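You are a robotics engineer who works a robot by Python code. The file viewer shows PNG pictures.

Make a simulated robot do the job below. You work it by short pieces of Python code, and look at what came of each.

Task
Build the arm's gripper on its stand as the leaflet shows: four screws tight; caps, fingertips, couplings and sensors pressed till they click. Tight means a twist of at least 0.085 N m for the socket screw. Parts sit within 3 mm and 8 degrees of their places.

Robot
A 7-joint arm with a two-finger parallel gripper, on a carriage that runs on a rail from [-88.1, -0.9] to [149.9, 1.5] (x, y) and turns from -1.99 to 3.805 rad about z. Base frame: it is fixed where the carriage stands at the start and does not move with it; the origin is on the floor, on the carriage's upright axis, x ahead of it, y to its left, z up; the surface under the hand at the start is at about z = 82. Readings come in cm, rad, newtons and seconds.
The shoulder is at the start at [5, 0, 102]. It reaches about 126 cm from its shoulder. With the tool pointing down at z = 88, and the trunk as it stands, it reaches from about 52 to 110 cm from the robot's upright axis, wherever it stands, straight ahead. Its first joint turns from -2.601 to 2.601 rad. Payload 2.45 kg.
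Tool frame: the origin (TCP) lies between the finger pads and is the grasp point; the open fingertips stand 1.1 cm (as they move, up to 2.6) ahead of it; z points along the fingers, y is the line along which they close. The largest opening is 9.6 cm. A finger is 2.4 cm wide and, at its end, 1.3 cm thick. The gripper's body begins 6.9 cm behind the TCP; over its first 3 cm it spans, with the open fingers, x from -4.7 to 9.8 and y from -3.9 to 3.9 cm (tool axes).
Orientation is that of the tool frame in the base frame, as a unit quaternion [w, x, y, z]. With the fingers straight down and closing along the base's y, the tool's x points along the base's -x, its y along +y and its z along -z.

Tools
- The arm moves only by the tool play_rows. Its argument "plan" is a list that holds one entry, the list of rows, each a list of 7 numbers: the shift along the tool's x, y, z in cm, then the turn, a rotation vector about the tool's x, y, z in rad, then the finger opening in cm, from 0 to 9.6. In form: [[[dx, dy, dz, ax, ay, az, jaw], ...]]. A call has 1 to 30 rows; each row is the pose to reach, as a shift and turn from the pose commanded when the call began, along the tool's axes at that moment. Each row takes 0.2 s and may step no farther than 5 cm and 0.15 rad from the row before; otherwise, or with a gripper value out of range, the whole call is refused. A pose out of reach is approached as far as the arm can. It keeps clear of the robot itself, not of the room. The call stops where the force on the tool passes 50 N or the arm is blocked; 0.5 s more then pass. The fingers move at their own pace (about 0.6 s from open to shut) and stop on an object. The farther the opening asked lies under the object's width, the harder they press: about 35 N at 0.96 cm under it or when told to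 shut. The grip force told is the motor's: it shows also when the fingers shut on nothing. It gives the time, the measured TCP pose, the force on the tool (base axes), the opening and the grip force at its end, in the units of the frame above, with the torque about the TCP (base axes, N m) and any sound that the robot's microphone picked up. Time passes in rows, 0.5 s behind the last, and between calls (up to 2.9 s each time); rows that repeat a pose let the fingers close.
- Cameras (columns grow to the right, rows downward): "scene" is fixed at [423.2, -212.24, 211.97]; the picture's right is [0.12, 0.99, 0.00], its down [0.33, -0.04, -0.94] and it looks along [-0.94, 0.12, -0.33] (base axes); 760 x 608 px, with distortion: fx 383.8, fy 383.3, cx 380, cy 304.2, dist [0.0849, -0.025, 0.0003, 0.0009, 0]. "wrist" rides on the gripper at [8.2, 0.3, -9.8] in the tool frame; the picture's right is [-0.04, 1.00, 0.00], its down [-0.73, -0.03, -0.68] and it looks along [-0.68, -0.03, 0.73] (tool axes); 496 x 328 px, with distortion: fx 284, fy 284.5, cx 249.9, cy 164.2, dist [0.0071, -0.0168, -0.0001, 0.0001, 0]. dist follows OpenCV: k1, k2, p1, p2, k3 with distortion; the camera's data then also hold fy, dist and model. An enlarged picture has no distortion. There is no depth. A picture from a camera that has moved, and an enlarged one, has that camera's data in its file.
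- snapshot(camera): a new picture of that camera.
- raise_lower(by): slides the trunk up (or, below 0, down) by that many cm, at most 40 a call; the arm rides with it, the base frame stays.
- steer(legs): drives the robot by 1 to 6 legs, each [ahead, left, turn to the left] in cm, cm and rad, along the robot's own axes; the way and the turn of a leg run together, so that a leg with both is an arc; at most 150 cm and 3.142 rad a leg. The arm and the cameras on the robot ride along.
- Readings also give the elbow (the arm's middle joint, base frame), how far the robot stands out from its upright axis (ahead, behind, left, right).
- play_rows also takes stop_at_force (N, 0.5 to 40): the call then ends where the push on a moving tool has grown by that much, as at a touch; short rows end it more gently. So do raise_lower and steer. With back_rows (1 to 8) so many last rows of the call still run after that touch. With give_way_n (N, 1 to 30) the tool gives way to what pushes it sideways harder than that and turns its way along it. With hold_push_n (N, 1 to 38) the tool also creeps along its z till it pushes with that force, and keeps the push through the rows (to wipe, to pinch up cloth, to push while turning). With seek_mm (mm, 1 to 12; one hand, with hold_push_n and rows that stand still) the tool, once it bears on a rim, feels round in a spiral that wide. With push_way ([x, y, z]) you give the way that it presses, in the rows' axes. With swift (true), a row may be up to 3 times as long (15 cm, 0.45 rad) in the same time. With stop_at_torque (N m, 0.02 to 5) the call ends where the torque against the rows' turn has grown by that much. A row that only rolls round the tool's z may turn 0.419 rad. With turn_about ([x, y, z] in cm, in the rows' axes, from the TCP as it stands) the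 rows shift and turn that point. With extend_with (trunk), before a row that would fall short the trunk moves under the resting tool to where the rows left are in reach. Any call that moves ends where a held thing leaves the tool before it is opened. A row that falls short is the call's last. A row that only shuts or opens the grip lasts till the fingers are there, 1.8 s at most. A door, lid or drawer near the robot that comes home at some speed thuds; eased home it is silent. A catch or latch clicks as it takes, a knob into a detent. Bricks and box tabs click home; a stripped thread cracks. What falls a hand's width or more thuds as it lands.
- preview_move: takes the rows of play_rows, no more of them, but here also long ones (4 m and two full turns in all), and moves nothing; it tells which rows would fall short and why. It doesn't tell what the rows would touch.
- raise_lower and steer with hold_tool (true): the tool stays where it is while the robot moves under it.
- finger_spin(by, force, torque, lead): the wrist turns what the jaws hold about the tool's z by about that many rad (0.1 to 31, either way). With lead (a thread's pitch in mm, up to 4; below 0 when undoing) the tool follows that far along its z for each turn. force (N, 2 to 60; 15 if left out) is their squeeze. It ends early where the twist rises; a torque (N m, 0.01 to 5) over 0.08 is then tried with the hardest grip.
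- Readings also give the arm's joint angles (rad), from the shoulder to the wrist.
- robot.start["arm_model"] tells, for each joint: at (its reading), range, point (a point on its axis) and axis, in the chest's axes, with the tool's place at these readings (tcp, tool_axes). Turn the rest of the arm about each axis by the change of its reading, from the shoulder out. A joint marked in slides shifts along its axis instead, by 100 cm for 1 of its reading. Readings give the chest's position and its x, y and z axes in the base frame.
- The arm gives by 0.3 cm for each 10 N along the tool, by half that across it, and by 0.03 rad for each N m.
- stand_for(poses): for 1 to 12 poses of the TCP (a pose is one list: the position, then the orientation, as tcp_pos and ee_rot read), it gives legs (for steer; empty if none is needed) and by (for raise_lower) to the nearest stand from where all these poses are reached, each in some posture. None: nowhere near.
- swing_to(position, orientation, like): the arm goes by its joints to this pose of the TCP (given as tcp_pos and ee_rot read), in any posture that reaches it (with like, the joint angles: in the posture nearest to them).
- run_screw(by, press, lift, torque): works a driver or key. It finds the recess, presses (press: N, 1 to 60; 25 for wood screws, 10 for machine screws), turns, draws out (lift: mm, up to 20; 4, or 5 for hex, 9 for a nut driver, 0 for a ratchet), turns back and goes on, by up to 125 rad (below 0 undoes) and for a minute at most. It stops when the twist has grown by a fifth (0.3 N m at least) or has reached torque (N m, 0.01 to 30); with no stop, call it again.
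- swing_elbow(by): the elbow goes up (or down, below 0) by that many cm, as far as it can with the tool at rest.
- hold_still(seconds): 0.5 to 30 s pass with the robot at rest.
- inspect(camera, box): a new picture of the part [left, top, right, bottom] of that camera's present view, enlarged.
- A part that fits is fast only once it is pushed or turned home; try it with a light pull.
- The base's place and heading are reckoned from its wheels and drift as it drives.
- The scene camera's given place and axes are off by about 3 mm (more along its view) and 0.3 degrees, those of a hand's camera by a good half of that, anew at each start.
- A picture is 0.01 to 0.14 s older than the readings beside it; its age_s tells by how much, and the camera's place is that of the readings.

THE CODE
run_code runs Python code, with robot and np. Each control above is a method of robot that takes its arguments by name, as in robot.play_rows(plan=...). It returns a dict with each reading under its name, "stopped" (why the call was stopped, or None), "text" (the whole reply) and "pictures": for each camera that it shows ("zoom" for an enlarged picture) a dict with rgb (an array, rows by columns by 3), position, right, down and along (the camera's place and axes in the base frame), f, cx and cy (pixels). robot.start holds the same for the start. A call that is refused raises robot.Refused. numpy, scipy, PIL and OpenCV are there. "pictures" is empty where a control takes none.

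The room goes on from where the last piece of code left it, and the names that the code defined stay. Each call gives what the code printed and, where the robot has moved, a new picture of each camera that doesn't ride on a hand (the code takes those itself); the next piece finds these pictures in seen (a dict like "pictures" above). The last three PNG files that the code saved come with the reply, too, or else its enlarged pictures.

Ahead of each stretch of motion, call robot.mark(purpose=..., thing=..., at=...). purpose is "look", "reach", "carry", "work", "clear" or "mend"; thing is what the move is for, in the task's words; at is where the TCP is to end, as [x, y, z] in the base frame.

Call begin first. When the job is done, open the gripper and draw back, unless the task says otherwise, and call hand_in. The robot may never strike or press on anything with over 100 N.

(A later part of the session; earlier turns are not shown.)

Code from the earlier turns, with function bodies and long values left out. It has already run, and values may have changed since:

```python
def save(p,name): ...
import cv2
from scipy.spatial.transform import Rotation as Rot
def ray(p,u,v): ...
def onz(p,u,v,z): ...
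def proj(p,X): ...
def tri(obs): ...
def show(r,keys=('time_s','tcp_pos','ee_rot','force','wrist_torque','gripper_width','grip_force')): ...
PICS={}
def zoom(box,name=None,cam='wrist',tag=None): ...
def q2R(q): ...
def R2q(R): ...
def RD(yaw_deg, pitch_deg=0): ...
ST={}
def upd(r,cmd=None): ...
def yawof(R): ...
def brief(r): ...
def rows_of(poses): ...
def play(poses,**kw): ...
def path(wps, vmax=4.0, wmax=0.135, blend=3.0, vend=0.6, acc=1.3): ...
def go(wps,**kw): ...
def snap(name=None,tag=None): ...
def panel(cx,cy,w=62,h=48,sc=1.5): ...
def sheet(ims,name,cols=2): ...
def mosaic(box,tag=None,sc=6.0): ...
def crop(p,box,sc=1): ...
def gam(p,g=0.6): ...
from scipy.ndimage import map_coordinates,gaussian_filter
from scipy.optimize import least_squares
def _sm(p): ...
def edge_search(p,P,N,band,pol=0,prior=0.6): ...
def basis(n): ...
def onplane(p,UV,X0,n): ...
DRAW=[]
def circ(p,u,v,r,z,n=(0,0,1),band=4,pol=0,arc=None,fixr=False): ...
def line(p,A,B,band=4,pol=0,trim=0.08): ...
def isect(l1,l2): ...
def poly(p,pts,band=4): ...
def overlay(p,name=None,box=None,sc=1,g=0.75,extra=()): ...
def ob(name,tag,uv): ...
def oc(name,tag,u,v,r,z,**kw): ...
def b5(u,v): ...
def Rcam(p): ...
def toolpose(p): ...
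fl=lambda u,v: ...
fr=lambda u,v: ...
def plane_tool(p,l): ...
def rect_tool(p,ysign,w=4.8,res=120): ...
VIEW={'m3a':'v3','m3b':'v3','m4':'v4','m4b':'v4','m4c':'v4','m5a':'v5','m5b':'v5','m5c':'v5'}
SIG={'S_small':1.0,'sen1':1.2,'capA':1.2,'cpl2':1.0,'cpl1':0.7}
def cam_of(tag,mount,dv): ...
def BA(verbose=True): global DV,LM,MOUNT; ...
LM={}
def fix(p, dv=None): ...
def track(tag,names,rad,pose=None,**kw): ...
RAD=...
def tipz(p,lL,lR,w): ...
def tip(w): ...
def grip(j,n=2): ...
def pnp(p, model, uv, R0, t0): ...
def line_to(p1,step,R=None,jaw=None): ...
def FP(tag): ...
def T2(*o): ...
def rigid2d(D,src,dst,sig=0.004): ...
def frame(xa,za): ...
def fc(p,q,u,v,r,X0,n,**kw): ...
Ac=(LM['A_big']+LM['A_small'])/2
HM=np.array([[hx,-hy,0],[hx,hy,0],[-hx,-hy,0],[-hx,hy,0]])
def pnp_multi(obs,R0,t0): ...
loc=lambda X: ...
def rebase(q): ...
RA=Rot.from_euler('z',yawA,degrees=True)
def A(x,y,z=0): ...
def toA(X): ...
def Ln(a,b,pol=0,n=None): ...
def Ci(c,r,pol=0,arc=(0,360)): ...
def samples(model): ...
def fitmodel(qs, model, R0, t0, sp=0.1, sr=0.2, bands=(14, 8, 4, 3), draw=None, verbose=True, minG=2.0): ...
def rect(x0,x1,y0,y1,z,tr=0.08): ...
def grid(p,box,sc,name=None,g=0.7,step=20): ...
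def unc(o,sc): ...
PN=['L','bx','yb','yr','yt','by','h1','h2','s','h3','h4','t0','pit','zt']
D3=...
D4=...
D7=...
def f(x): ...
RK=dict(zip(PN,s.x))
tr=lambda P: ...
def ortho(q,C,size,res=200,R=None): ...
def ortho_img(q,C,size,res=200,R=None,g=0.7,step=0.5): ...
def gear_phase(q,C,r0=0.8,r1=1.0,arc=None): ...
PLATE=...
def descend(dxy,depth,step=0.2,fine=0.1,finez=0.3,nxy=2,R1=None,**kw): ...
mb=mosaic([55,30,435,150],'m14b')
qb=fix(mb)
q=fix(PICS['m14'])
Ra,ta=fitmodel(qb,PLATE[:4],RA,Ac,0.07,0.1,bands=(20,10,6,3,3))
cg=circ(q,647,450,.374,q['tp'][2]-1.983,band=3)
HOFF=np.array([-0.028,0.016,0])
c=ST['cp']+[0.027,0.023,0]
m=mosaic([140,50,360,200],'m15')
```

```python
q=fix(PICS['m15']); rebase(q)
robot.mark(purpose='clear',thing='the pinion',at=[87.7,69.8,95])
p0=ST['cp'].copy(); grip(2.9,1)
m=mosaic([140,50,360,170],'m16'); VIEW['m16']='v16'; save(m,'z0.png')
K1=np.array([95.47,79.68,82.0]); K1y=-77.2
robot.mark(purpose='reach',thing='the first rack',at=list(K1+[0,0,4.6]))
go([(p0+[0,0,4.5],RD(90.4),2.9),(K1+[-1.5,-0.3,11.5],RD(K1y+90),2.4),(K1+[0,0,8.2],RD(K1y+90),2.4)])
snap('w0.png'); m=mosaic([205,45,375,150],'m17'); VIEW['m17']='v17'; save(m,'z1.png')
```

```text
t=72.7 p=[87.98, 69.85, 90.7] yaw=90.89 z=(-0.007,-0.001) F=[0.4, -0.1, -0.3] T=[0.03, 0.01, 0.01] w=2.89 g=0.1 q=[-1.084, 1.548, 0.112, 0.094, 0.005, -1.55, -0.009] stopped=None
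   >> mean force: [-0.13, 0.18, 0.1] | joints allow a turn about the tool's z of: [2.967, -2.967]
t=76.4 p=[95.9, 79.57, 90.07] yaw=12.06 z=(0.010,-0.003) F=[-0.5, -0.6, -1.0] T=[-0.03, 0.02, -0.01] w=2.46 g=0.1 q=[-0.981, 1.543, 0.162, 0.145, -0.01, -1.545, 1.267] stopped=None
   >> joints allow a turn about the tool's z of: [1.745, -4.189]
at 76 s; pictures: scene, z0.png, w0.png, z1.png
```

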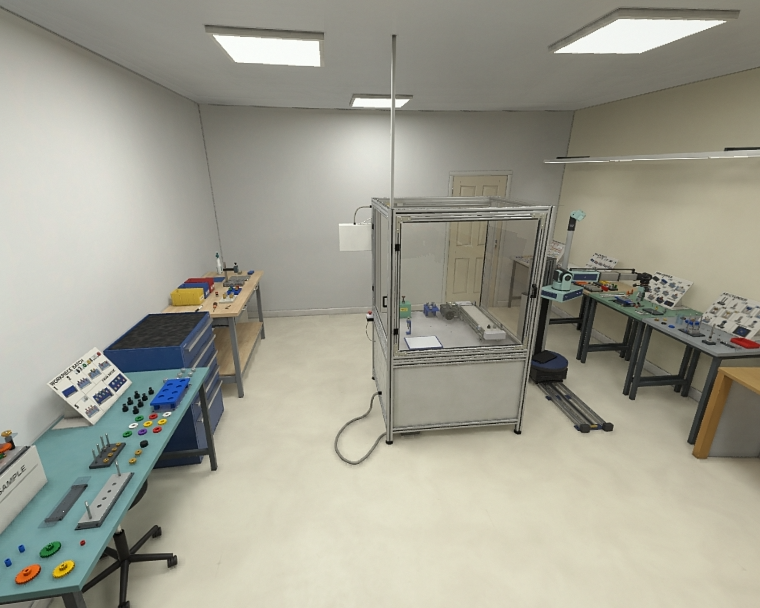

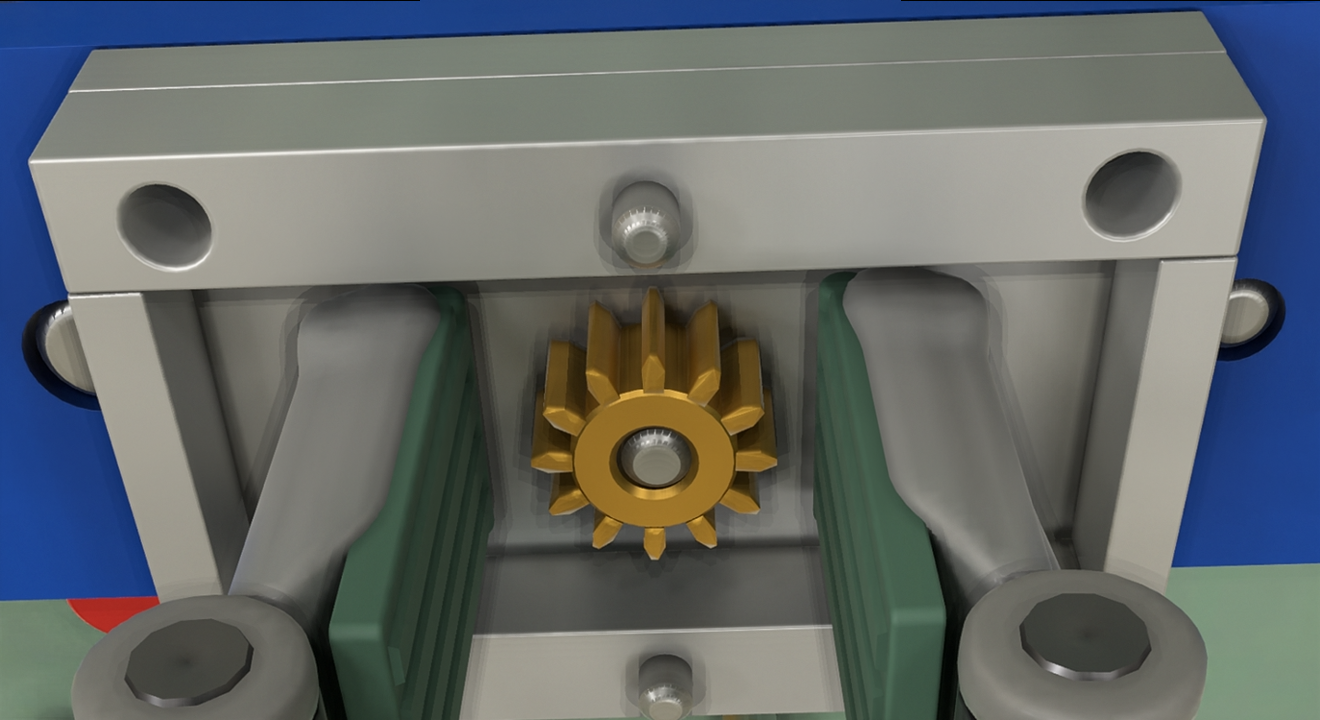

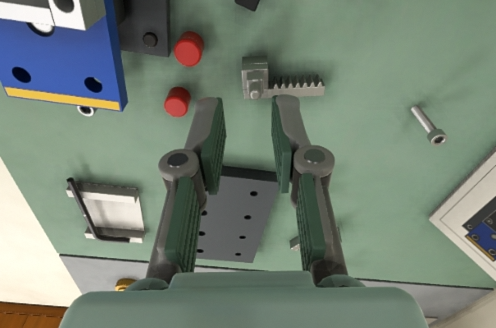

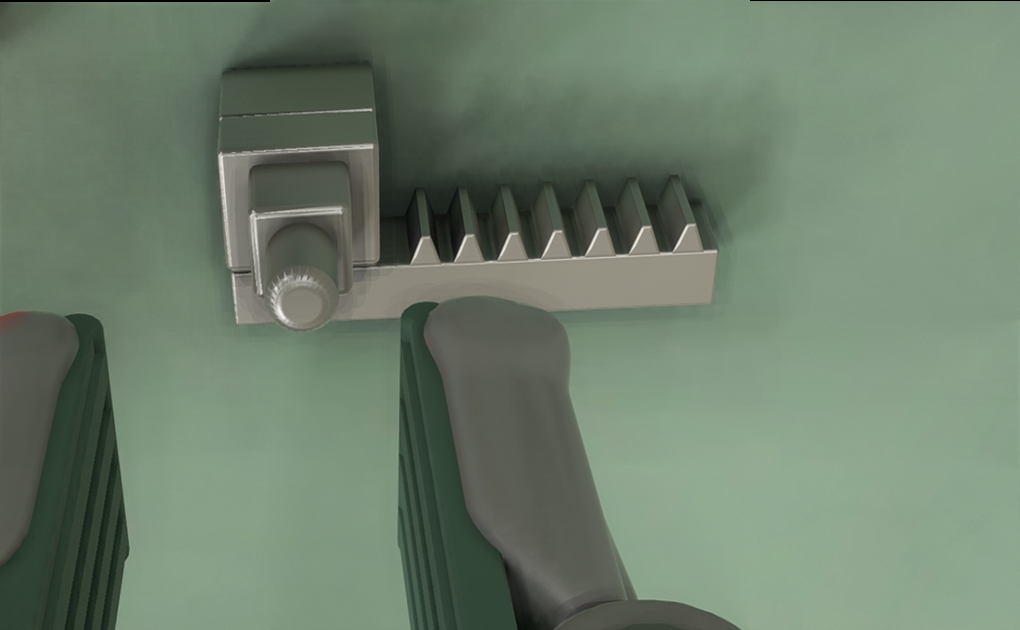

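```python
ma=mosaic([0,0,215,122],'m17a'); VIEW['m17a']='v17'; mc=mosaic([395,95,460,155],'m17c'); VIEW['m17c']='v17'
DRAW.clear()
track('m17a',['A_s1','A_s2'],RAD,band=16)
RAD.update(capA=.77,capB=.77)
qa=fix(ma)
for n,(u,v) in dict(capA=(189*6,56*6),capB=(176*6,106*6)).items():
    c=circ(qa,u,v,.77,83.35,band=10,arc=(20,200)); DRAW[-1]=(ma,)+DRAW[-1][1:]; print(n,c)
overlay(ma,'z0.png'); save(crop(mc,[0,0,390,360],2),'z1.png')
save(gam(crop(PICS['m17'],[200,50,740,350],2.6),0.8),'z2.png')
```

```text
A_s1 d [0.153 0.002 0.   ] r 0.430 res 0.07
A_s2 d [0.152 0.012 0.   ] r 0.431 res 0.09
capA {'uv': array([1126.335,  319.646]), 'r': np.float64(0.7905381288803544), 'C': array([94.866, 75.615, 83.35 ]), 'res': 0.23468184548571847}
capB {'uv': array([1055.549,  642.195]), 'r': np.float64(0.7873961997059702), 'C': array([98.674, 74.902, 83.35 ]), 'res': 0.17037647244933707}
at 76 s; pictures: z0.png, z1.png, z2.png
```

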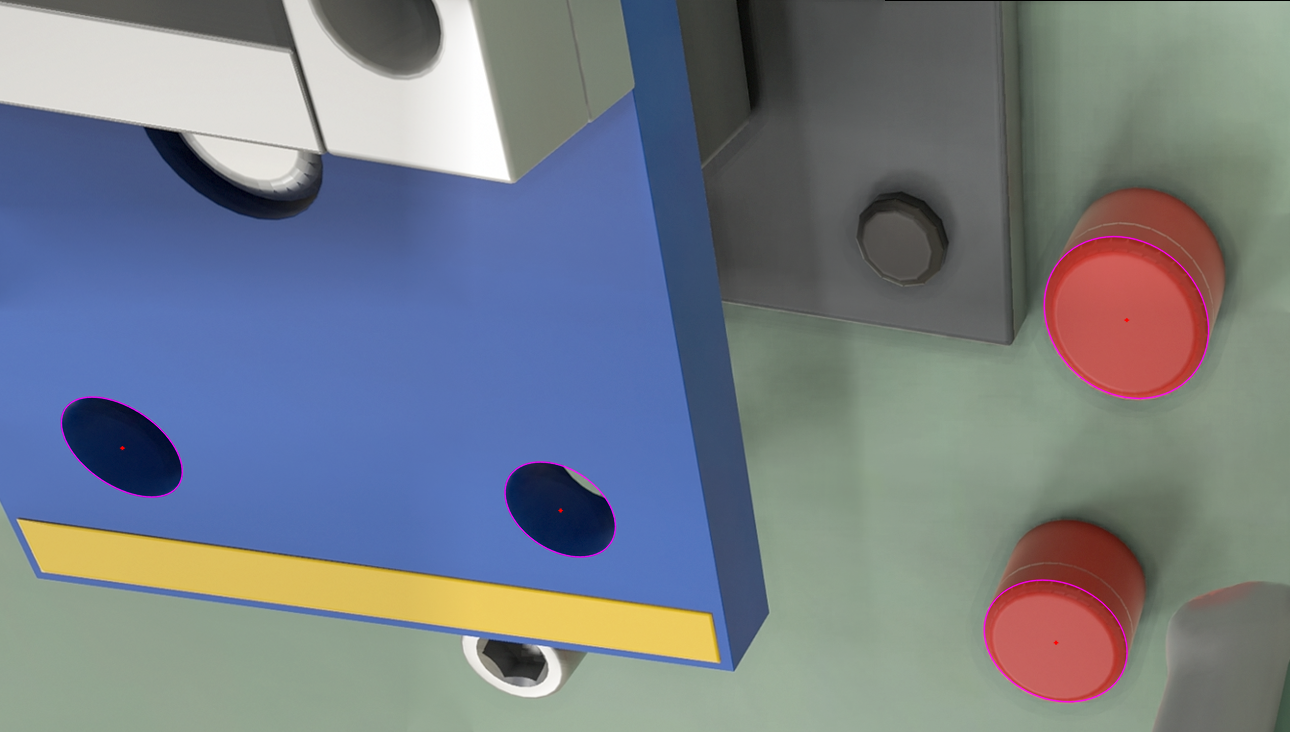

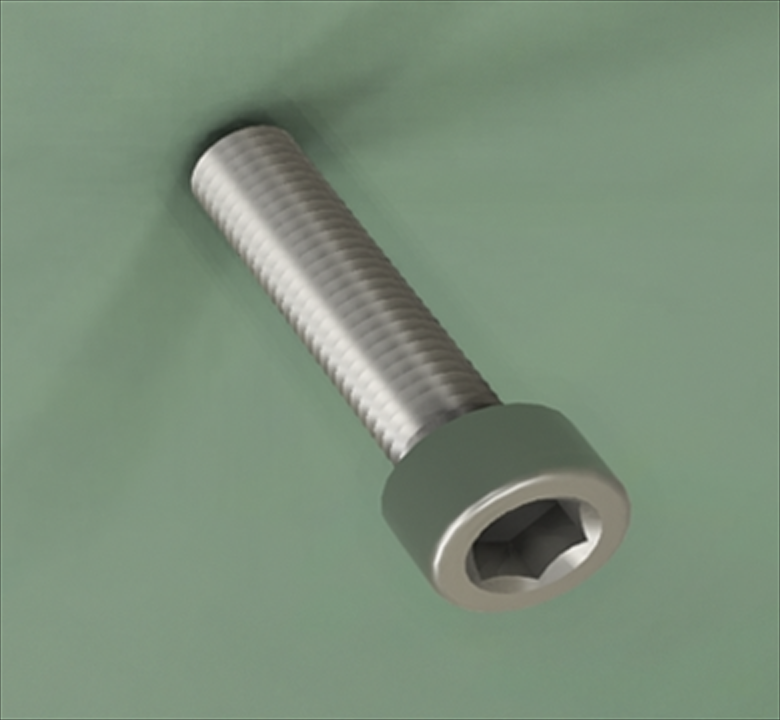

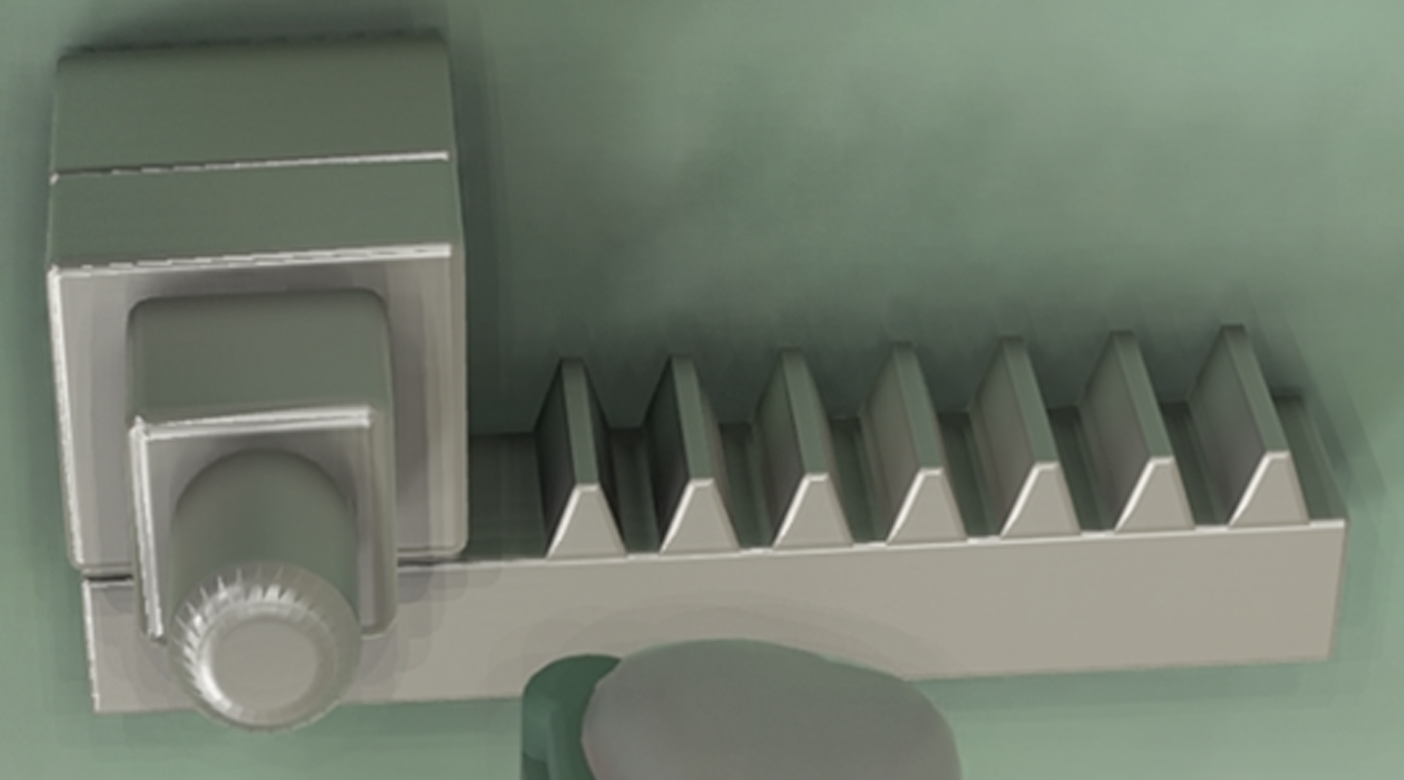

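```python
D17=[(f'-t0-{i}*pit,yt,h1',u,v) for i,(u,v) in enumerate([(584,484),(700,478),(815,473),(930,467),(1044,461),(1159,456),(1275,451)])]+[(f'-t0-{i}*pit,yt,0',u,v) for i,(u,v) in enumerate([(570,357),(681,352),(791,347),(901,341),(1011,336),(1121,330),(1232,324)])]+[('-L,yr,h1',1349,518),('-L,yb,h1',1334,658),('bx,yb,h1',93,712),('bx,yr,h1',83,580),('-bx,-by,h1',455,153),('bx,-by,h1',50,177),('-bx,-by,h2',461,246),('bx,-by,h2',47,268),('-bx,by,h2',468,556),('bx,by,h2',70,574),('-s,-s,h3',384,410),('s,-s,h3',130,422),('-s,s,h3',396,632),('0,0,h4',264,661)]
SETS=[(('m3a'),unc((110,110),4),D3,1),(('m4'),unc((270,830),4),D4,0),(('m7b'),unc((110,690),3),D7,0),('m17',unc((200,50),2.6),D17,0)]
for t,un,D,k in SETS[1:]:
    for e,u,v in D:
        if e.endswith('h1') and ('yt' in e or 'L' in e) or e=='0,0,h4': ob('K1 '+e,t,un(u,v)); SIG['K1 '+e]=0.8
ob('capA','m17a',(1126.3,319.6)); ob('capB','m17a',(1055.5,642.2)); SIG['capB']=1.2; ob('B_pp','m17a',(1013,346))
c=circ(fix(PICS['m7b']),441.8,261.7,.536,85.4,band=3,arc=(-60,150)); ob('sen1','m7b',c['uv'])
BA()
def f(x):
    P=dict(zip(PN,x)); res=[]; po=x[len(PN):].reshape(2,3)
    for (t,un,D,k),q in zip(SETS,QS):
        X=np.array([eval(e,{},P) for e,u,v in D],float); X=Rot.from_euler('z',po[k,2]).apply(X)+[po[k,0],po[k,1],P['zt']]
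        res.append((proj(q,X)-np.array([un(u,v) for e,u,v in D])).ravel())
    return np.concatenate(res)
QS=[FP(s_[0]) for s_ in SETS]
s=least_squares(f,np.r_[[RK[k] for k in PN],95.5,79.7,-1.35,112.4,91.1,2.65],loss='soft_l1')
RK=dict(zip(PN,s.x)); print({k:round(float(v),3) for k,v in RK.items()}); po=s.x[len(PN):].reshape(2,3); print(po[:,:2],np.degrees(po[:,2]),np.sqrt((s.fun**2).mean()))
print(LM['A_big'],LM['A_small'],LM['gear'],LM['B_pp'],LM['capA'],LM['capB'],LM['sen1'])
q=FP('m17'); print('tool',q['tp'],np.degrees((q['tR']*RD(12.8).inv()).as_rotvec()))
```

```text
m13b rms 0.06 {}
m17 rms 0.24 {}
m17a rms 0.23 {}
m3b rms 0.06 {}
m4 rms 0.38 {'K1 0,0,h4': [1.5, 0.5]}
m4b rms 0.74 {'H_p1': [-0.0, 2.7], 'H_ax': [-0.0, 1.5]}
m5a rms 0.06 {}
m5b rms 0.50 {'capA': [0.5, -1.4]}
m5c rms 0.67 {'H_ax': [-1.7, -1.1]}
m6 rms 0.07 {}
m7b rms 0.32 {}
m8 rms 0.17 {}
m9 rms 0.69 {'H_p1': [-0.4, -2.1]}
m9c rms 0.20 {}
m9d rms 0.10 {}
mount [ 0.175  0.121 -0.014] [ 0.027 -0.156  0.024] sd [0.044 0.027 0.085] [0.048 0.047 0.058]
v4 [ 0.023 -0.013  0.024] [0.014 0.012 0.029]
v5 [ 0.006 -0.014 -0.032] [-0.07  -0.001 -0.02 ]
v6 [-0.042 -0.033 -0.076] [ 0.001 -0.002  0.061]
v7 [0.027 0.026 0.092] [ 0.05  -0.005 -0.   ]
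v8 [0.006 0.052 0.011] [0.013 0.01  0.03 ]
v9 [0.038 0.005 0.077] [-0.026 -0.022 -0.009]
{'L': 4.463, 'bx': 0.785, 'yb': 1.731, 'yr': 1.096, 'yt': 0.767, 'by': 0.645, 'h1': 1.121, 'h2': 1.885, 's': 0.456, 'h3': 2.797, 'h4': 3.773, 't0': 1.311, 'pit': 0.469, 'zt': 81.898}
[[ 95.502  79.701]
 [112.398  91.126]] [-77.214 152.212] 0.6836682929648473
[92.945 69.801 86.818] [82.356 69.718 86.818] [75.072 89.622 82.946] [95.544 74.336 82.614] [94.792 75.574 83.264] [98.625 74.855 83.23 ] [86.516 79.259 85.382]
tool [95.925 79.41  90.026] [-0.231 -0.56  -0.894]
at 76 s; pictures: none, as the robot has not moved
```

```python
rebase(q)
K1=np.array([*po[0,:2],81.92]); K1y=np.degrees(po[0,2]); K2=np.array([*po[1,:2],81.92]); K2y=np.degrees(po[1,2])
go([(K1+[0,0,6.6],RD(K1y+90),2.0),(K1+[0,0,4.68],RD(K1y+90),2.0)],blend=0.8)
m=mosaic([205,85,375,165],'m18'); VIEW['m18']='v18'; save(m,'z0.png')
q=fix(m); print(q['tp'],np.degrees((q['tR']*RD(K1y+90).inv()).as_rotvec()))
```

```text
t=77.5 p=[95.5, 79.69, 86.51] yaw=12.63 z=(-0.004,-0.000) F=[-0.4, -0.1, -0.6] T=[0.05, 0.02, -0.03] w=2.05 g=0.1 q=[-0.983, 1.497, 0.164, 0.147, 0.003, -1.497, 1.258] stopped=None
   >> joints allow a turn about the tool's z of: [1.745, -4.189]
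[95.532 79.739 86.501] [ 0.077  0.22  -0.26 ]
at 78 s; pictures: scene, z0.png
```

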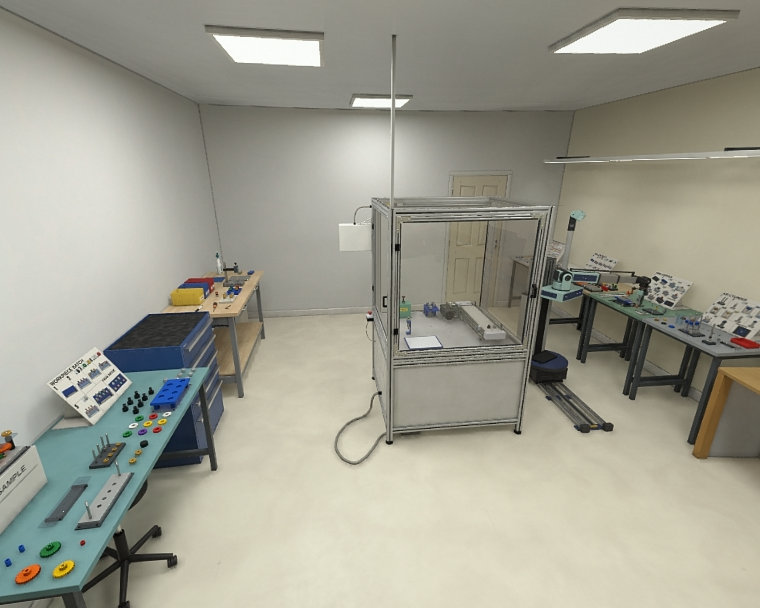

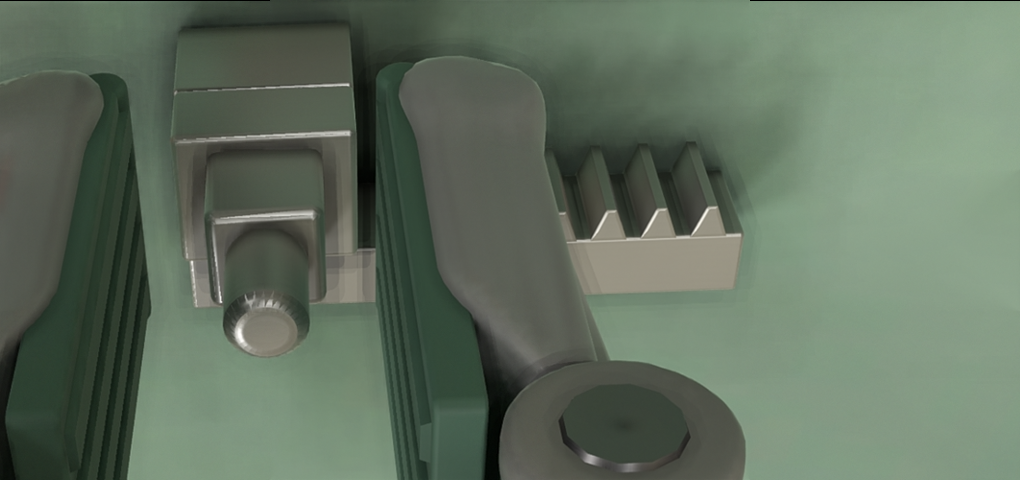

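```python
def rack_model(view='teeth',teeth=(4,5,6),xmax=-3.0):
    k=RK; L,bx,yb,yr,yt,by,h1,h2,s,h3,h4=[k[n] for n in('L','bx','yb','yr','yt','by','h1','h2','s','h3','h4')]
    M=[Ln([-L,yr+.06,h1],[-L,yb-.06,h1]),Ln([-L+.08,yb,h1],[xmax,yb,h1]),Ci([0,0,h4],.2)]
    for i in teeth:
        x=-k['t0']-i*k['pit']; M+=[Ln([x+.045,yt+.03,h1],[x+.15,yr-.03,h1]),Ln([x-.045,yt+.03,h1],[x-.15,yr-.03,h1])]
    if view=='teeth': M+=[Ln([-.4,-by,h1],[.4,-by,h1]),Ln([-.35,-by,h2],[.35,-by,h2]),Ln([-.35,-s,h3],[.35,-s,h3]),Ln([-.5,-by,0],[.5,-by,0])]
    return M
DRAW.clear()
Rk,tk=fitmodel(q,rack_model()+[Ln([RK['bx'],-RK['by'],.1],[RK['bx'],-RK['by'],1.7]),Ln([-RK['bx'],-RK['by'],.1],[-RK['bx'],-RK['by'],1.7])],Rot.from_euler('z',K1y,degrees=True),K1,0.1,0.12,bands=(12,6,3,3))
print('rack in tool',q['tR'].inv().apply(tk-q['tp']))
overlay(q,'z0.png',[150,10,760,370],2)
```

```text
fit t [95.475 79.792 81.909] d [-0.026  0.091 -0.011] rot [ 0.066 -0.105 -0.196] sd [0.008 0.004 0.013] [0.083 0.085 0.064] med 0.66 inl 0.75
rack in tool [0.028 0.055 4.592]
at 78 s; pictures: z0.png
```

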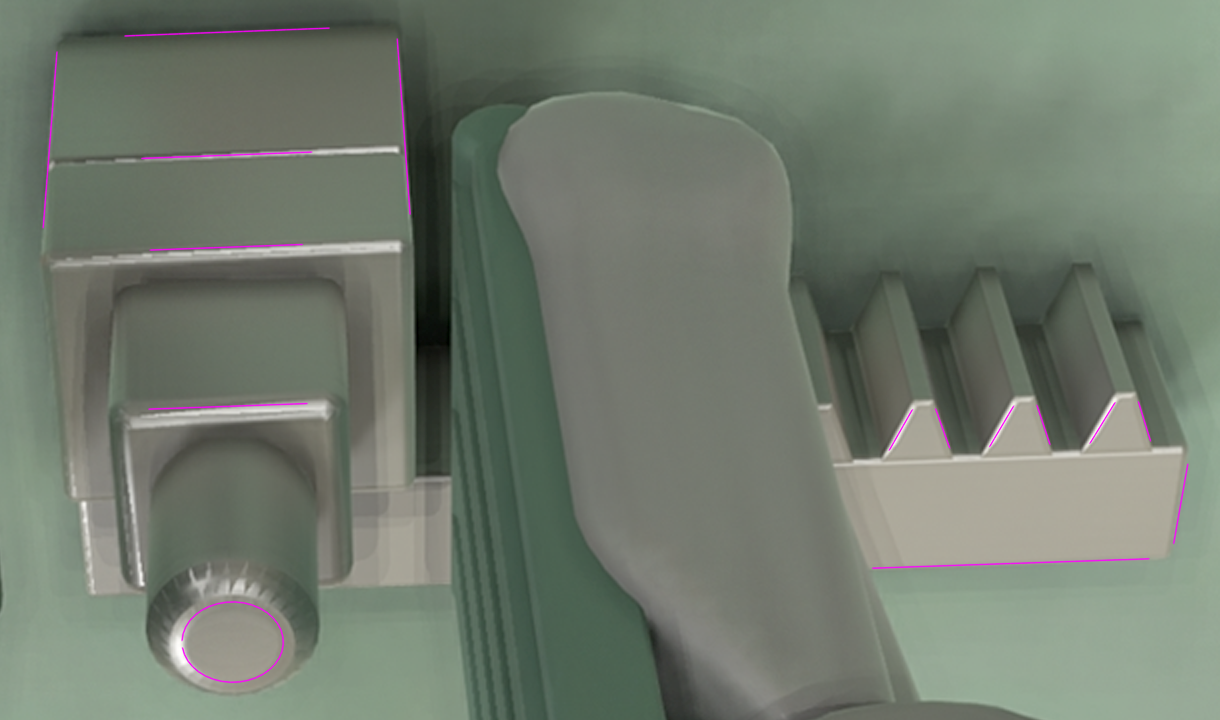

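```python
Ac=(LM['A_big']+LM['A_small'])/2; yawA=np.degrees(np.arctan2(*(LM['A_big']-LM['A_small'])[[1,0]])); RA=Rot.from_euler('z',yawA,degrees=True)
def HOUS_EDGES(near=True,far=(-1.0,1.0)):
    M=[Ci(HM[0],.337,pol=0),Ci(HM[2],.337),Ln([-4.2,-2.882,0],[4.2,-2.882,0]),Ln([-3.6,-1.797,0],[3.6,-1.797,0]),Ln([3.897,-1.7,0],[3.897,1.0,0]),Ln([-3.897,-1.7,0],[-3.897,1.0,0])]
    if far: M+=[Ln([far[0],1.797,0],[far[1],1.797,0]),Ln([far[0],2.882,0],[far[1],2.882,0])]
    return M
q16=fix(PICS['m16']); DRAW.clear()
Rh,th=fitmodel(q16,HOUS_EDGES(far=(-1,1))[:-1],RA,A(*HOFF[:2],2),0.1,0.12,bands=(20,10,5,3,3))
cg=circ(q16,655,462,.374,th[2]-0.2,band=3); print('gear',Rh.inv().apply(cg['C']-th),cg['r'])
def teeth_angles(q,C,R,r=0.93):
    t=np.radians(np.arange(0,360,.25)); uv=proj(q,C+R.apply(r*np.stack([np.cos(t),np.sin(t),0*t],1))); return t,uv
ph=gear_phase(q16,cg['C'],arc=(45,135))-np.degrees(Rh.as_rotvec()[2]); print('phase',ph)
ortho_img(q16,cg['C'],3,R=Rh).save('z1.png')
grip(0.1,1)
robot.mark(purpose='carry',thing='the first rack into the housing',at=list(A(2.5,0,5.4)))
HC=A(*HOFF[:2],2.0)
go([(K1+[0,0,13.6],RD(K1y+90+10),0.1),(HC+RA.apply([2.5,0,6.6]),RD(90+yawA),0.1),(HC+RA.apply([2.5,0,5.05]),RD(90+yawA),0.1)],blend=2.5)
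snap('w0.png'); m=mosaic([170,45,420,175],'m19'); VIEW['m19']='v19'; save(m,'z0.png')
```

```text
fit t [87.755 69.751 88.788] d [ 0.132 -0.024 -0.03 ] rot [-0.12  -0.003  0.149] sd [0.002 0.003 0.004] [0.058 0.086 0.043] med 0.24 inl 0.91
gear [ 0.025  0.106 -0.2  ] 0.3804440286306954
phase -1.7369731267610689
t=78.1 p=[95.5, 79.69, 86.53] yaw=12.63 z=(-0.004,-0.000) F=[0.3, 0.1, 0.7] T=[0.03, -0.03, -0.03] w=1.01 g=35.2 q=[-0.983, 1.497, 0.164, 0.147, 0.003, -1.496, 1.258] stopped=None
   >> mean force: [-0.12, -0.05, 0.5] | joints allow a turn about the tool's z of: [1.745, -4.189]
t=81.4 p=[89.99, 69.82, 93.92] yaw=90.49 z=(-0.003,0.003) F=[0.1, -0.8, -0.7] T=[0.0, -0.02, -0.01] w=1.01 g=34.8 q=[-1.052, 1.597, 0.11, 0.096, 0.002, -1.595, -0.03] stopped=None
   >> joints allow a turn about the tool's z of: [2.967, -2.967]
at 81 s; pictures: scene, z1.png, w0.png, z0.png
```

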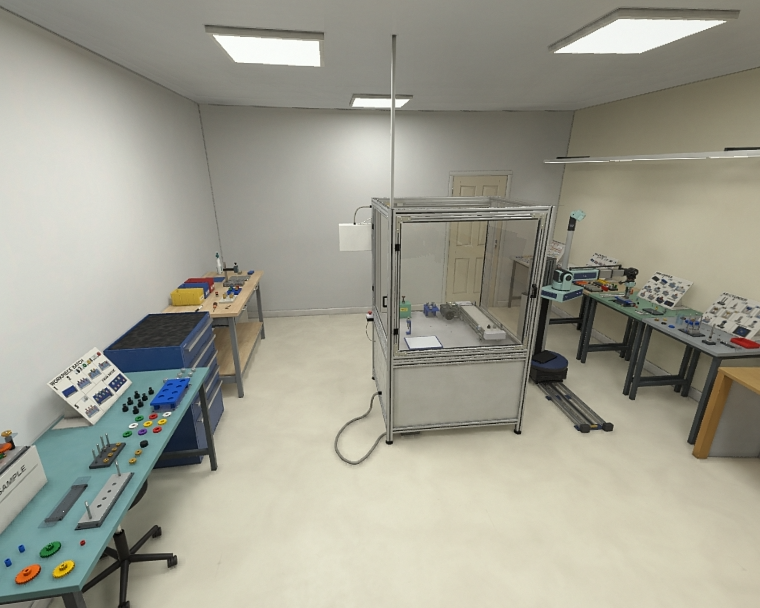

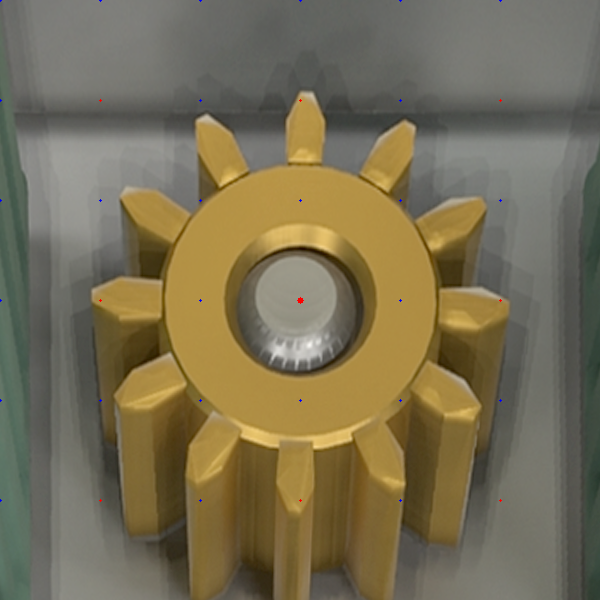

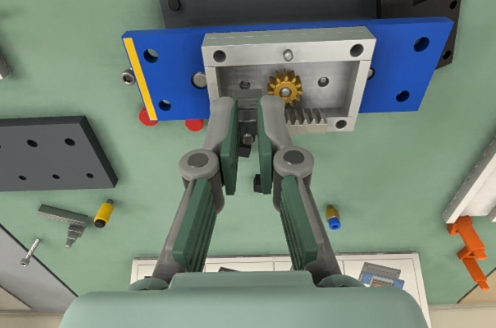

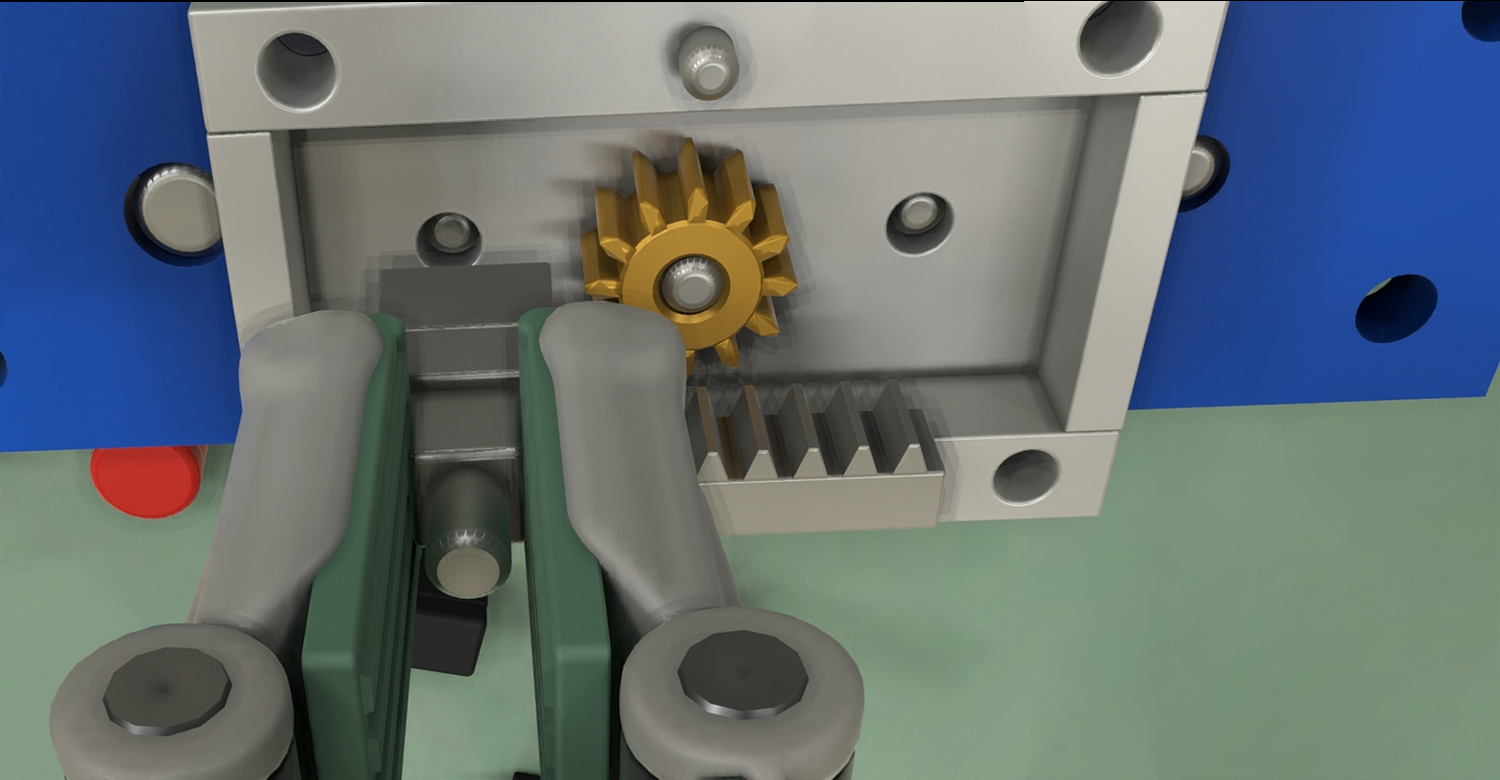

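```python
q=fix(PICS['m19']); DRAW.clear()
HE=[Ci(HM[0],.337),Ci(HM[2],.337,arc=(0,180)),Ci(HM[3],.337),Ln([-3.6,-1.797,0],[3.6,-1.797,0]),Ln([3.897,-1.7,0],[3.897,0,0]),Ln([-3.897,-1.7,0],[-3.897,1.7,0]),Ln([-3.8,1.797,0],[-2.8,1.797,0]),Ln([-4.3,2.882,0],[-3,2.882,0]),Ci([-2.395,0,-1.2],.337),Ci([2.395,0,-1.2],.337,arc=(180,360))]
Rh,th=fitmodel(q,HE,RA,HC,0.1,0.12,bands=(20,10,5,3,3))
q18=fix(PICS['m18']); Rrel=q['tR']*q18['tR'].inv(); R0=Rrel*Rk; t0=q['tp']+Rrel.apply(tk-q18['tp'])
RM=rack_model(teeth=(3,4,5,6),xmax=-2.6)
Rk2,tk2=fitmodel(q,RM,R0,t0,[0.1,0.1,0.03],[0.3,0.3,0.6],bands=(10,6,3,3))
print('rack in housing',Rh.inv().apply(tk2-th),np.degrees((Rh.inv()*Rk2).as_rotvec()))
print('rack in tool',q['tR'].inv().apply(tk2-q['tp']))
for x in(0.785,-4.463): print('back bottom corner',Rh.inv().apply(tk2+Rk2.apply([x,RK['yb'],0])-th))
for i in(2,3,4): print('tooth',i,Rh.inv().apply(tk2+Rk2.apply([-RK['t0']-i*RK['pit'],RK['yt'],0])-th))
cg=circ(q,692,286,.374,th[2]-0.08,band=3); g=Rh.inv().apply(cg['C']-th); print('gear',g,cg['r'],gear_phase(q,cg['C'],arc=(105,195))-np.degrees(Rh.as_rotvec()[2]))
overlay(q,'z0.png',[180,0,1260,620],1.3)
```

```text
fit t [87.832 69.848 88.656] d [ 0.21   0.073 -0.162] rot [ 0.31   0.183 -0.305] sd [0.002 0.005 0.009] [0.09  0.106 0.053] med 0.70 inl 0.66
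fit t [90.159 69.696 89.458] d [ 0.101 -0.028  0.039] rot [-0.722  0.027  0.337] sd [0.007 0.013 0.024] [0.137 0.156 0.111] med 0.70 inl 0.61
rack in housing [ 2.324 -0.153  0.81 ] [-0.635 -0.112  0.518]
rack in tool [ 0.057 -0.046  4.553]
back bottom corner [3.094 1.584 0.792]
back bottom corner [-2.154  1.537  0.782]
tooth 2 [0.067 0.593 0.797]
tooth 3 [-0.402  0.589  0.796]
tooth 4 [-0.872  0.585  0.795]
gear [ 0.097  0.012 -0.08 ] 0.3842058139316086 0.6585701756861906
at 81 s; pictures: z0.png
```

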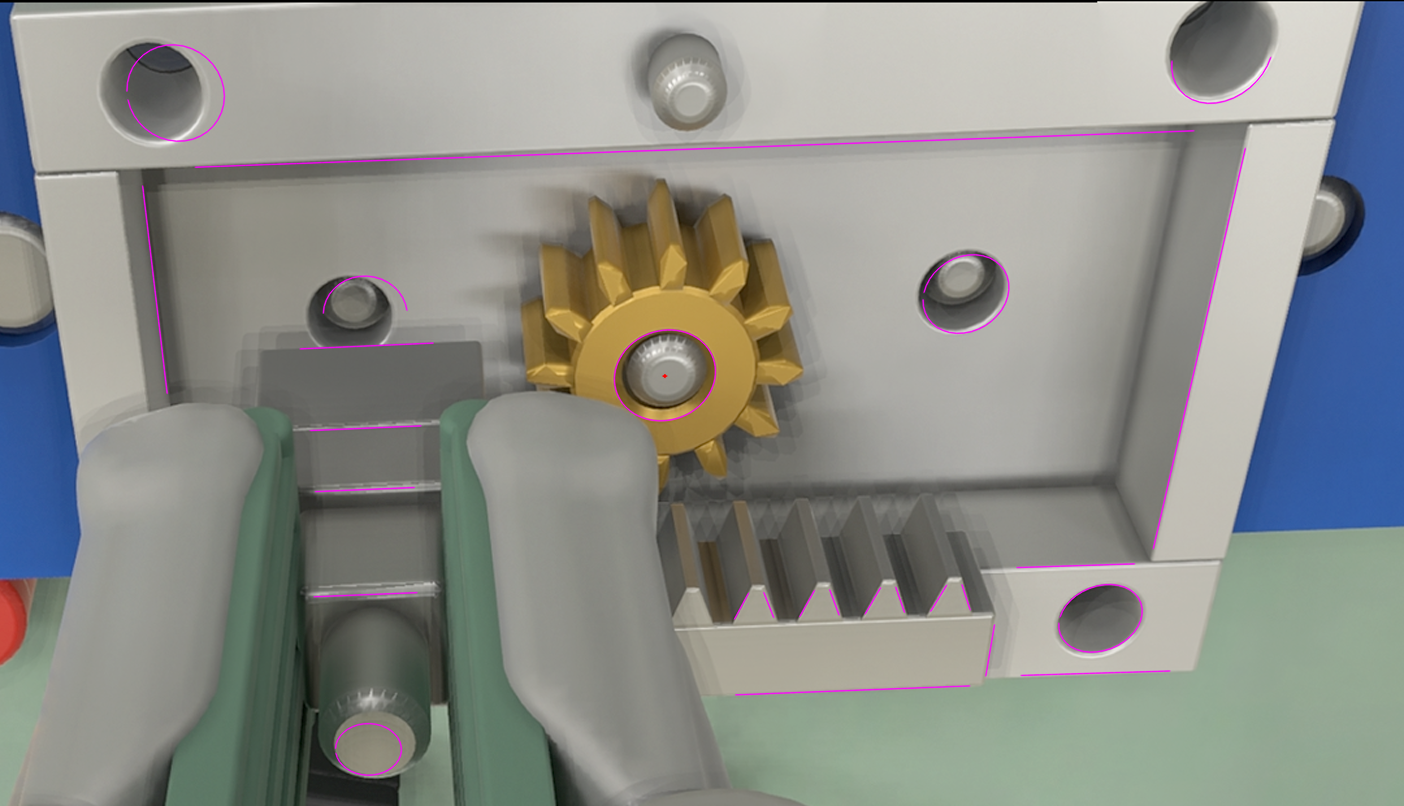

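```python
def pnp_prior(q,model,uv,R0,t0,sp=0.15,sr=0.15):
    f=lambda x:np.r_[(proj(q,(Rot.from_rotvec(x[3:])*R0).apply(model)+t0+x[:3])-uv).ravel(),x[:3]/sp,x[3:]/np.radians(sr)]
    s=least_squares(f,np.zeros(6),x_scale=[.01]*3+[.001]*3); return Rot.from_rotvec(s.x[3:])*R0,t0+s.x[:3]
DRAW.clear()
Rh,th=pnp_prior(q,np.array([HM[0],HM[2],HM[3],[-2.395,0,-1.2],[2.395,0,-1.2]]),np.array([(297,70),(1119,36),(1025,476),(920,222),(448,239)]),RA,HC); print(th-HC)
Rh,th=fitmodel(q,HE,Rh,th,0.1,0.12,bands=(4,3,3))
RM=[e for e in rack_model(teeth=(3,4,5,6),xmax=-2.6) if e[0]=='l']+[Ln([RK['bx'],-RK['by'],.1],[RK['bx'],-RK['by'],0.8]),Ln([-RK['bx'],-RK['by'],.1],[-RK['bx'],-RK['by'],0.8])]
for i in (3,4,5,6):
    x=-RK['t0']-i*RK['pit']; RM+=[Ln([x-.03,RK['yt'],0],[x+.03,RK['yt'],0],n=4)]
Rk2,tk2=fitmodel(q,RM,R0,t0,[0.1,0.1,0.03],[0.3,0.3,0.6],bands=(10,6,3,3))
def rack_report(Rh,th,Rk2,tk2,teeth=(2,3,4)):
    print('rack in housing',Rh.inv().apply(tk2-th),np.degrees((Rh.inv()*Rk2).as_rotvec()))
    for x in(0.785,-4.463): print('back bottom corner',Rh.inv().apply(tk2+Rk2.apply([x,RK['yb'],0])-th))
    for i in teeth: print('tooth',i,Rh.inv().apply(tk2+Rk2.apply([-RK['t0']-i*RK['pit'],RK['yt'],0])-th))
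rack_report(Rh,th,Rk2,tk2); print('rack in tool',q['tR'].inv().apply(tk2-q['tp']),np.degrees((q['tR'].inv()*Rk2*(RD(90).inv()).inv()).as_rotvec()))
cg=circ(q,692,286,.374,th[2]-0.08,band=3); g=Rh.inv().apply(cg['C']-th); print('gear',g,cg['r'])
overlay(q,'z0.png',[180,0,1260,620],1.3)
```

```text
[ 0.32  -0.087  0.107]
fit t [87.946 69.68  88.953] d [ 0.004 -0.009  0.028] rot [ 0.065 -0.079  0.097] sd [0.002 0.004 0.007] [0.073 0.093 0.042] med 0.37 inl 0.87
fit t [90.132 69.712 89.424] d [ 0.073 -0.012  0.005] rot [-0.833 -0.136  0.075] sd [0.004 0.011 0.018] [0.144 0.234 0.139] med 0.54 inl 0.73
rack in housing [2.185 0.014 0.472] [-0.346 -0.13  -0.059]
back bottom corner [2.972 1.744 0.464]
back bottom corner [-2.276  1.749  0.452]
tooth 2 [-0.064  0.783  0.463]
tooth 3 [-0.534  0.783  0.461]
tooth 4 [-1.003  0.784  0.46 ]
rack in tool [ 0.04  -0.019  4.587] [ 0.213  0.52  -0.138]
gear [ 0.018  0.015 -0.08 ] 0.376701787705836
at 81 s; pictures: z0.png
```

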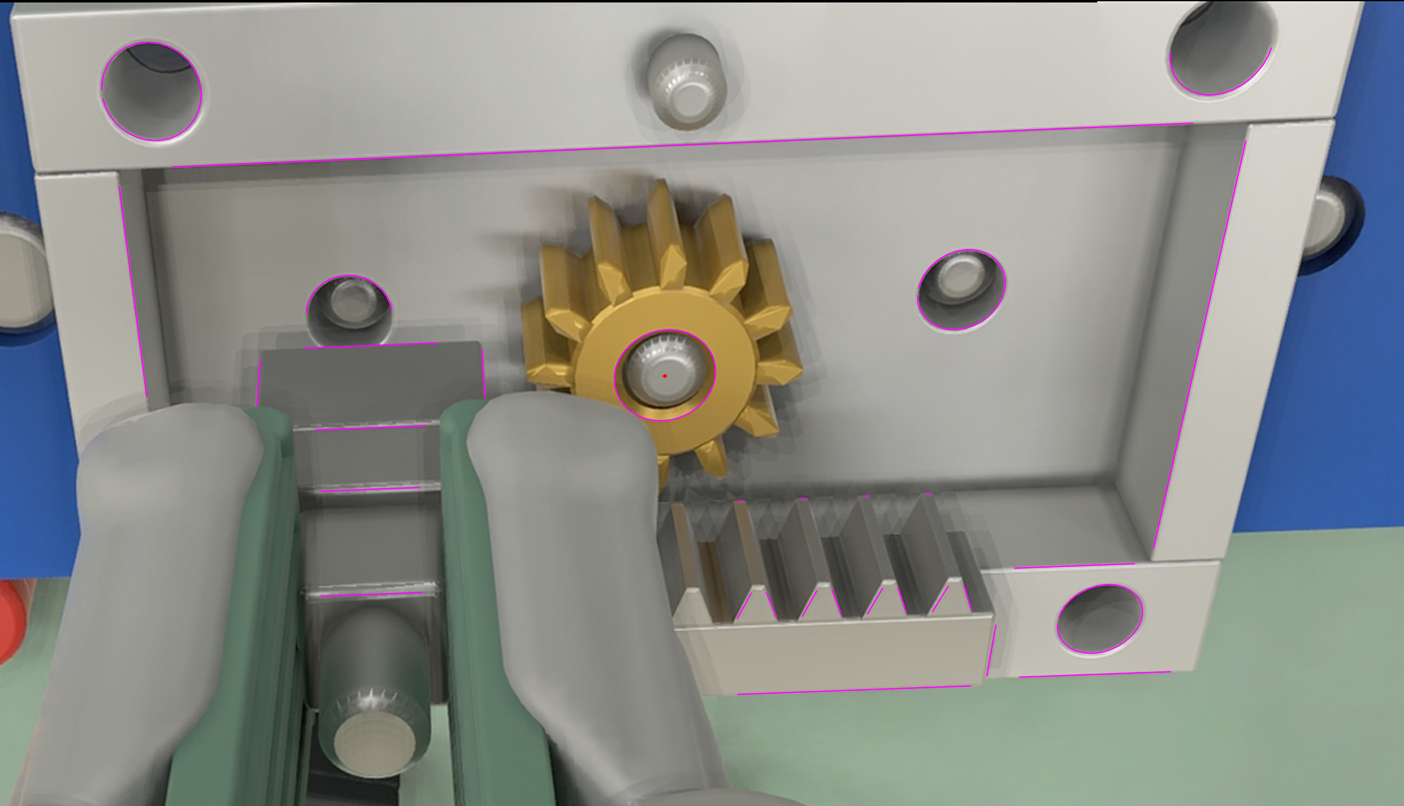

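```python
def nudge(d,n=2,R1=None,**kw):
    return play(line_to(ST['cp']+np.array(d),max(np.linalg.norm(d)/n,1e-3)+1e-6,R=R1),**kw)
def refit(q,qold,R,t,held):
    if held:
        Rrel=q['tR']*qold['tR'].inv(); return Rrel*R,q['tp']+Rrel.apply(t-qold['tp'])
    return R,t
def holes_init(q,pts,rad,R0,t0,band=24):
    # coarse: search a common image shift that best matches the circles, then PnP
    th_=np.linspace(0,2*np.pi,32,endpoint=False); g=_sm(q).mean(-1); gy,gx=np.gradient(cv2.GaussianBlur(g,(0,0),1.5)); uv=[]; keep=[]; maps=[]
    sh=np.arange(-band,band+1,1.); SX,SY=np.meshgrid(sh,sh)
    for X,r in zip(pts,rad):
        P=proj(q,t0+R0.apply(X+r*np.stack([np.cos(th_),np.sin(th_),0*th_],1))); N=P-P.mean(0); N/=np.linalg.norm(N,axis=1)[:,None]
        U=P[:,0,None,None]+SX; V=P[:,1,None,None]+SY
        s=np.sqrt(np.abs(map_coordinates(gx,[V,U],order=1)*N[:,0,None,None]+map_coordinates(gy,[V,U],order=1)*N[:,1,None,None])).mean(0)
        j,i=np.unravel_index(np.argmax(s),s.shape); uv.append(proj(q,t0+R0.apply(X))[0]+[sh[i],sh[j]]); maps.append((sh[i],sh[j],round(float(s.max()),1)))
    print('shifts',[tuple(float(v) for v in m_) for m_ in maps])
    f=lambda x:np.r_[(proj(q,(Rot.from_rotvec(x[3:])*R0).apply(np.array(pts))+t0+x[:3])-np.array(uv)).ravel(),x[:3]/0.15,x[3:]/np.radians(0.15)]
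    s=least_squares(f,np.zeros(6),x_scale=[.01]*3+[.001]*3); s=least_squares(f,s.x,x_scale=[.01]*3+[.001]*3,loss='cauchy',f_scale=2)
    return Rot.from_rotvec(s.x[3:])*R0,t0+s.x[:3]
nudge(RA.apply([0.344,-0.015,-0.27]),3)
qo=q; m=mosaic([170,45,420,175],'m20'); VIEW['m20']='v20'; q=fix(m); DRAW.clear()
Rh,th=holes_init(q,[HM[0],HM[2],HM[3],np.array([-2.395,0,-1.2])],[.337]*4,RA,HC+[0.15,0,0],band=34); print(th-HC)
Rh,th=fitmodel(q,HE,Rh,th,0.1,0.12,bands=(4,3,3))
Rk2,tk2=fitmodel(q,RM,*refit(q,qo,Rk2,tk2,True),[0.02,0.02,0.01],[0.1,0.1,0.1],bands=(3,3))
rack_report(Rh,th,Rk2,tk2)
overlay(q,'z0.png',[180,0,1300,620],1.3)
```

```text
t=82.5 p=[90.39, 69.87, 93.62] yaw=90.24 z=(-0.001,0.001) F=[-0.2, 0.4, -1.6] T=[-0.02, 0.01, -0.01] w=1.01 g=34.9 q=[-1.047, 1.593, 0.112, 0.096, 0.002, -1.592, -0.035] stopped=None
   >> joints allow a turn about the tool's z of: [2.967, -2.967]
shifts [(-8.0, -3.0, 3.4), (-9.0, -1.0, 3.0), (-6.0, -3.0, 3.6), (-6.0, -3.0, 3.9)]
[ 0.215 -0.013 -0.032]
fit t [87.84  69.744 88.818] d [ 0.002 -0.018  0.032] rot [-0.025 -0.068  0.037] sd [0.002 0.004 0.007] [0.074 0.092 0.042] med 0.40 inl 0.92
fit t [90.401 69.836 89.03 ] d [ 0.008 -0.003 -0.001] rot [-0.08  -0.088  0.091] sd [0.003 0.005 0.008] [0.082 0.085 0.064] med 0.68 inl 0.75
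rack in housing [2.562 0.069 0.212] [-0.541 -0.22  -0.037]
back bottom corner [3.348 1.8   0.199]
back bottom corner [-1.9    1.803  0.179]
tooth 2 [0.313 0.838 0.196]
tooth 3 [-0.157  0.838  0.195]
tooth 4 [-0.626  0.838  0.193]
at 83 s; pictures: scene, z0.png
```

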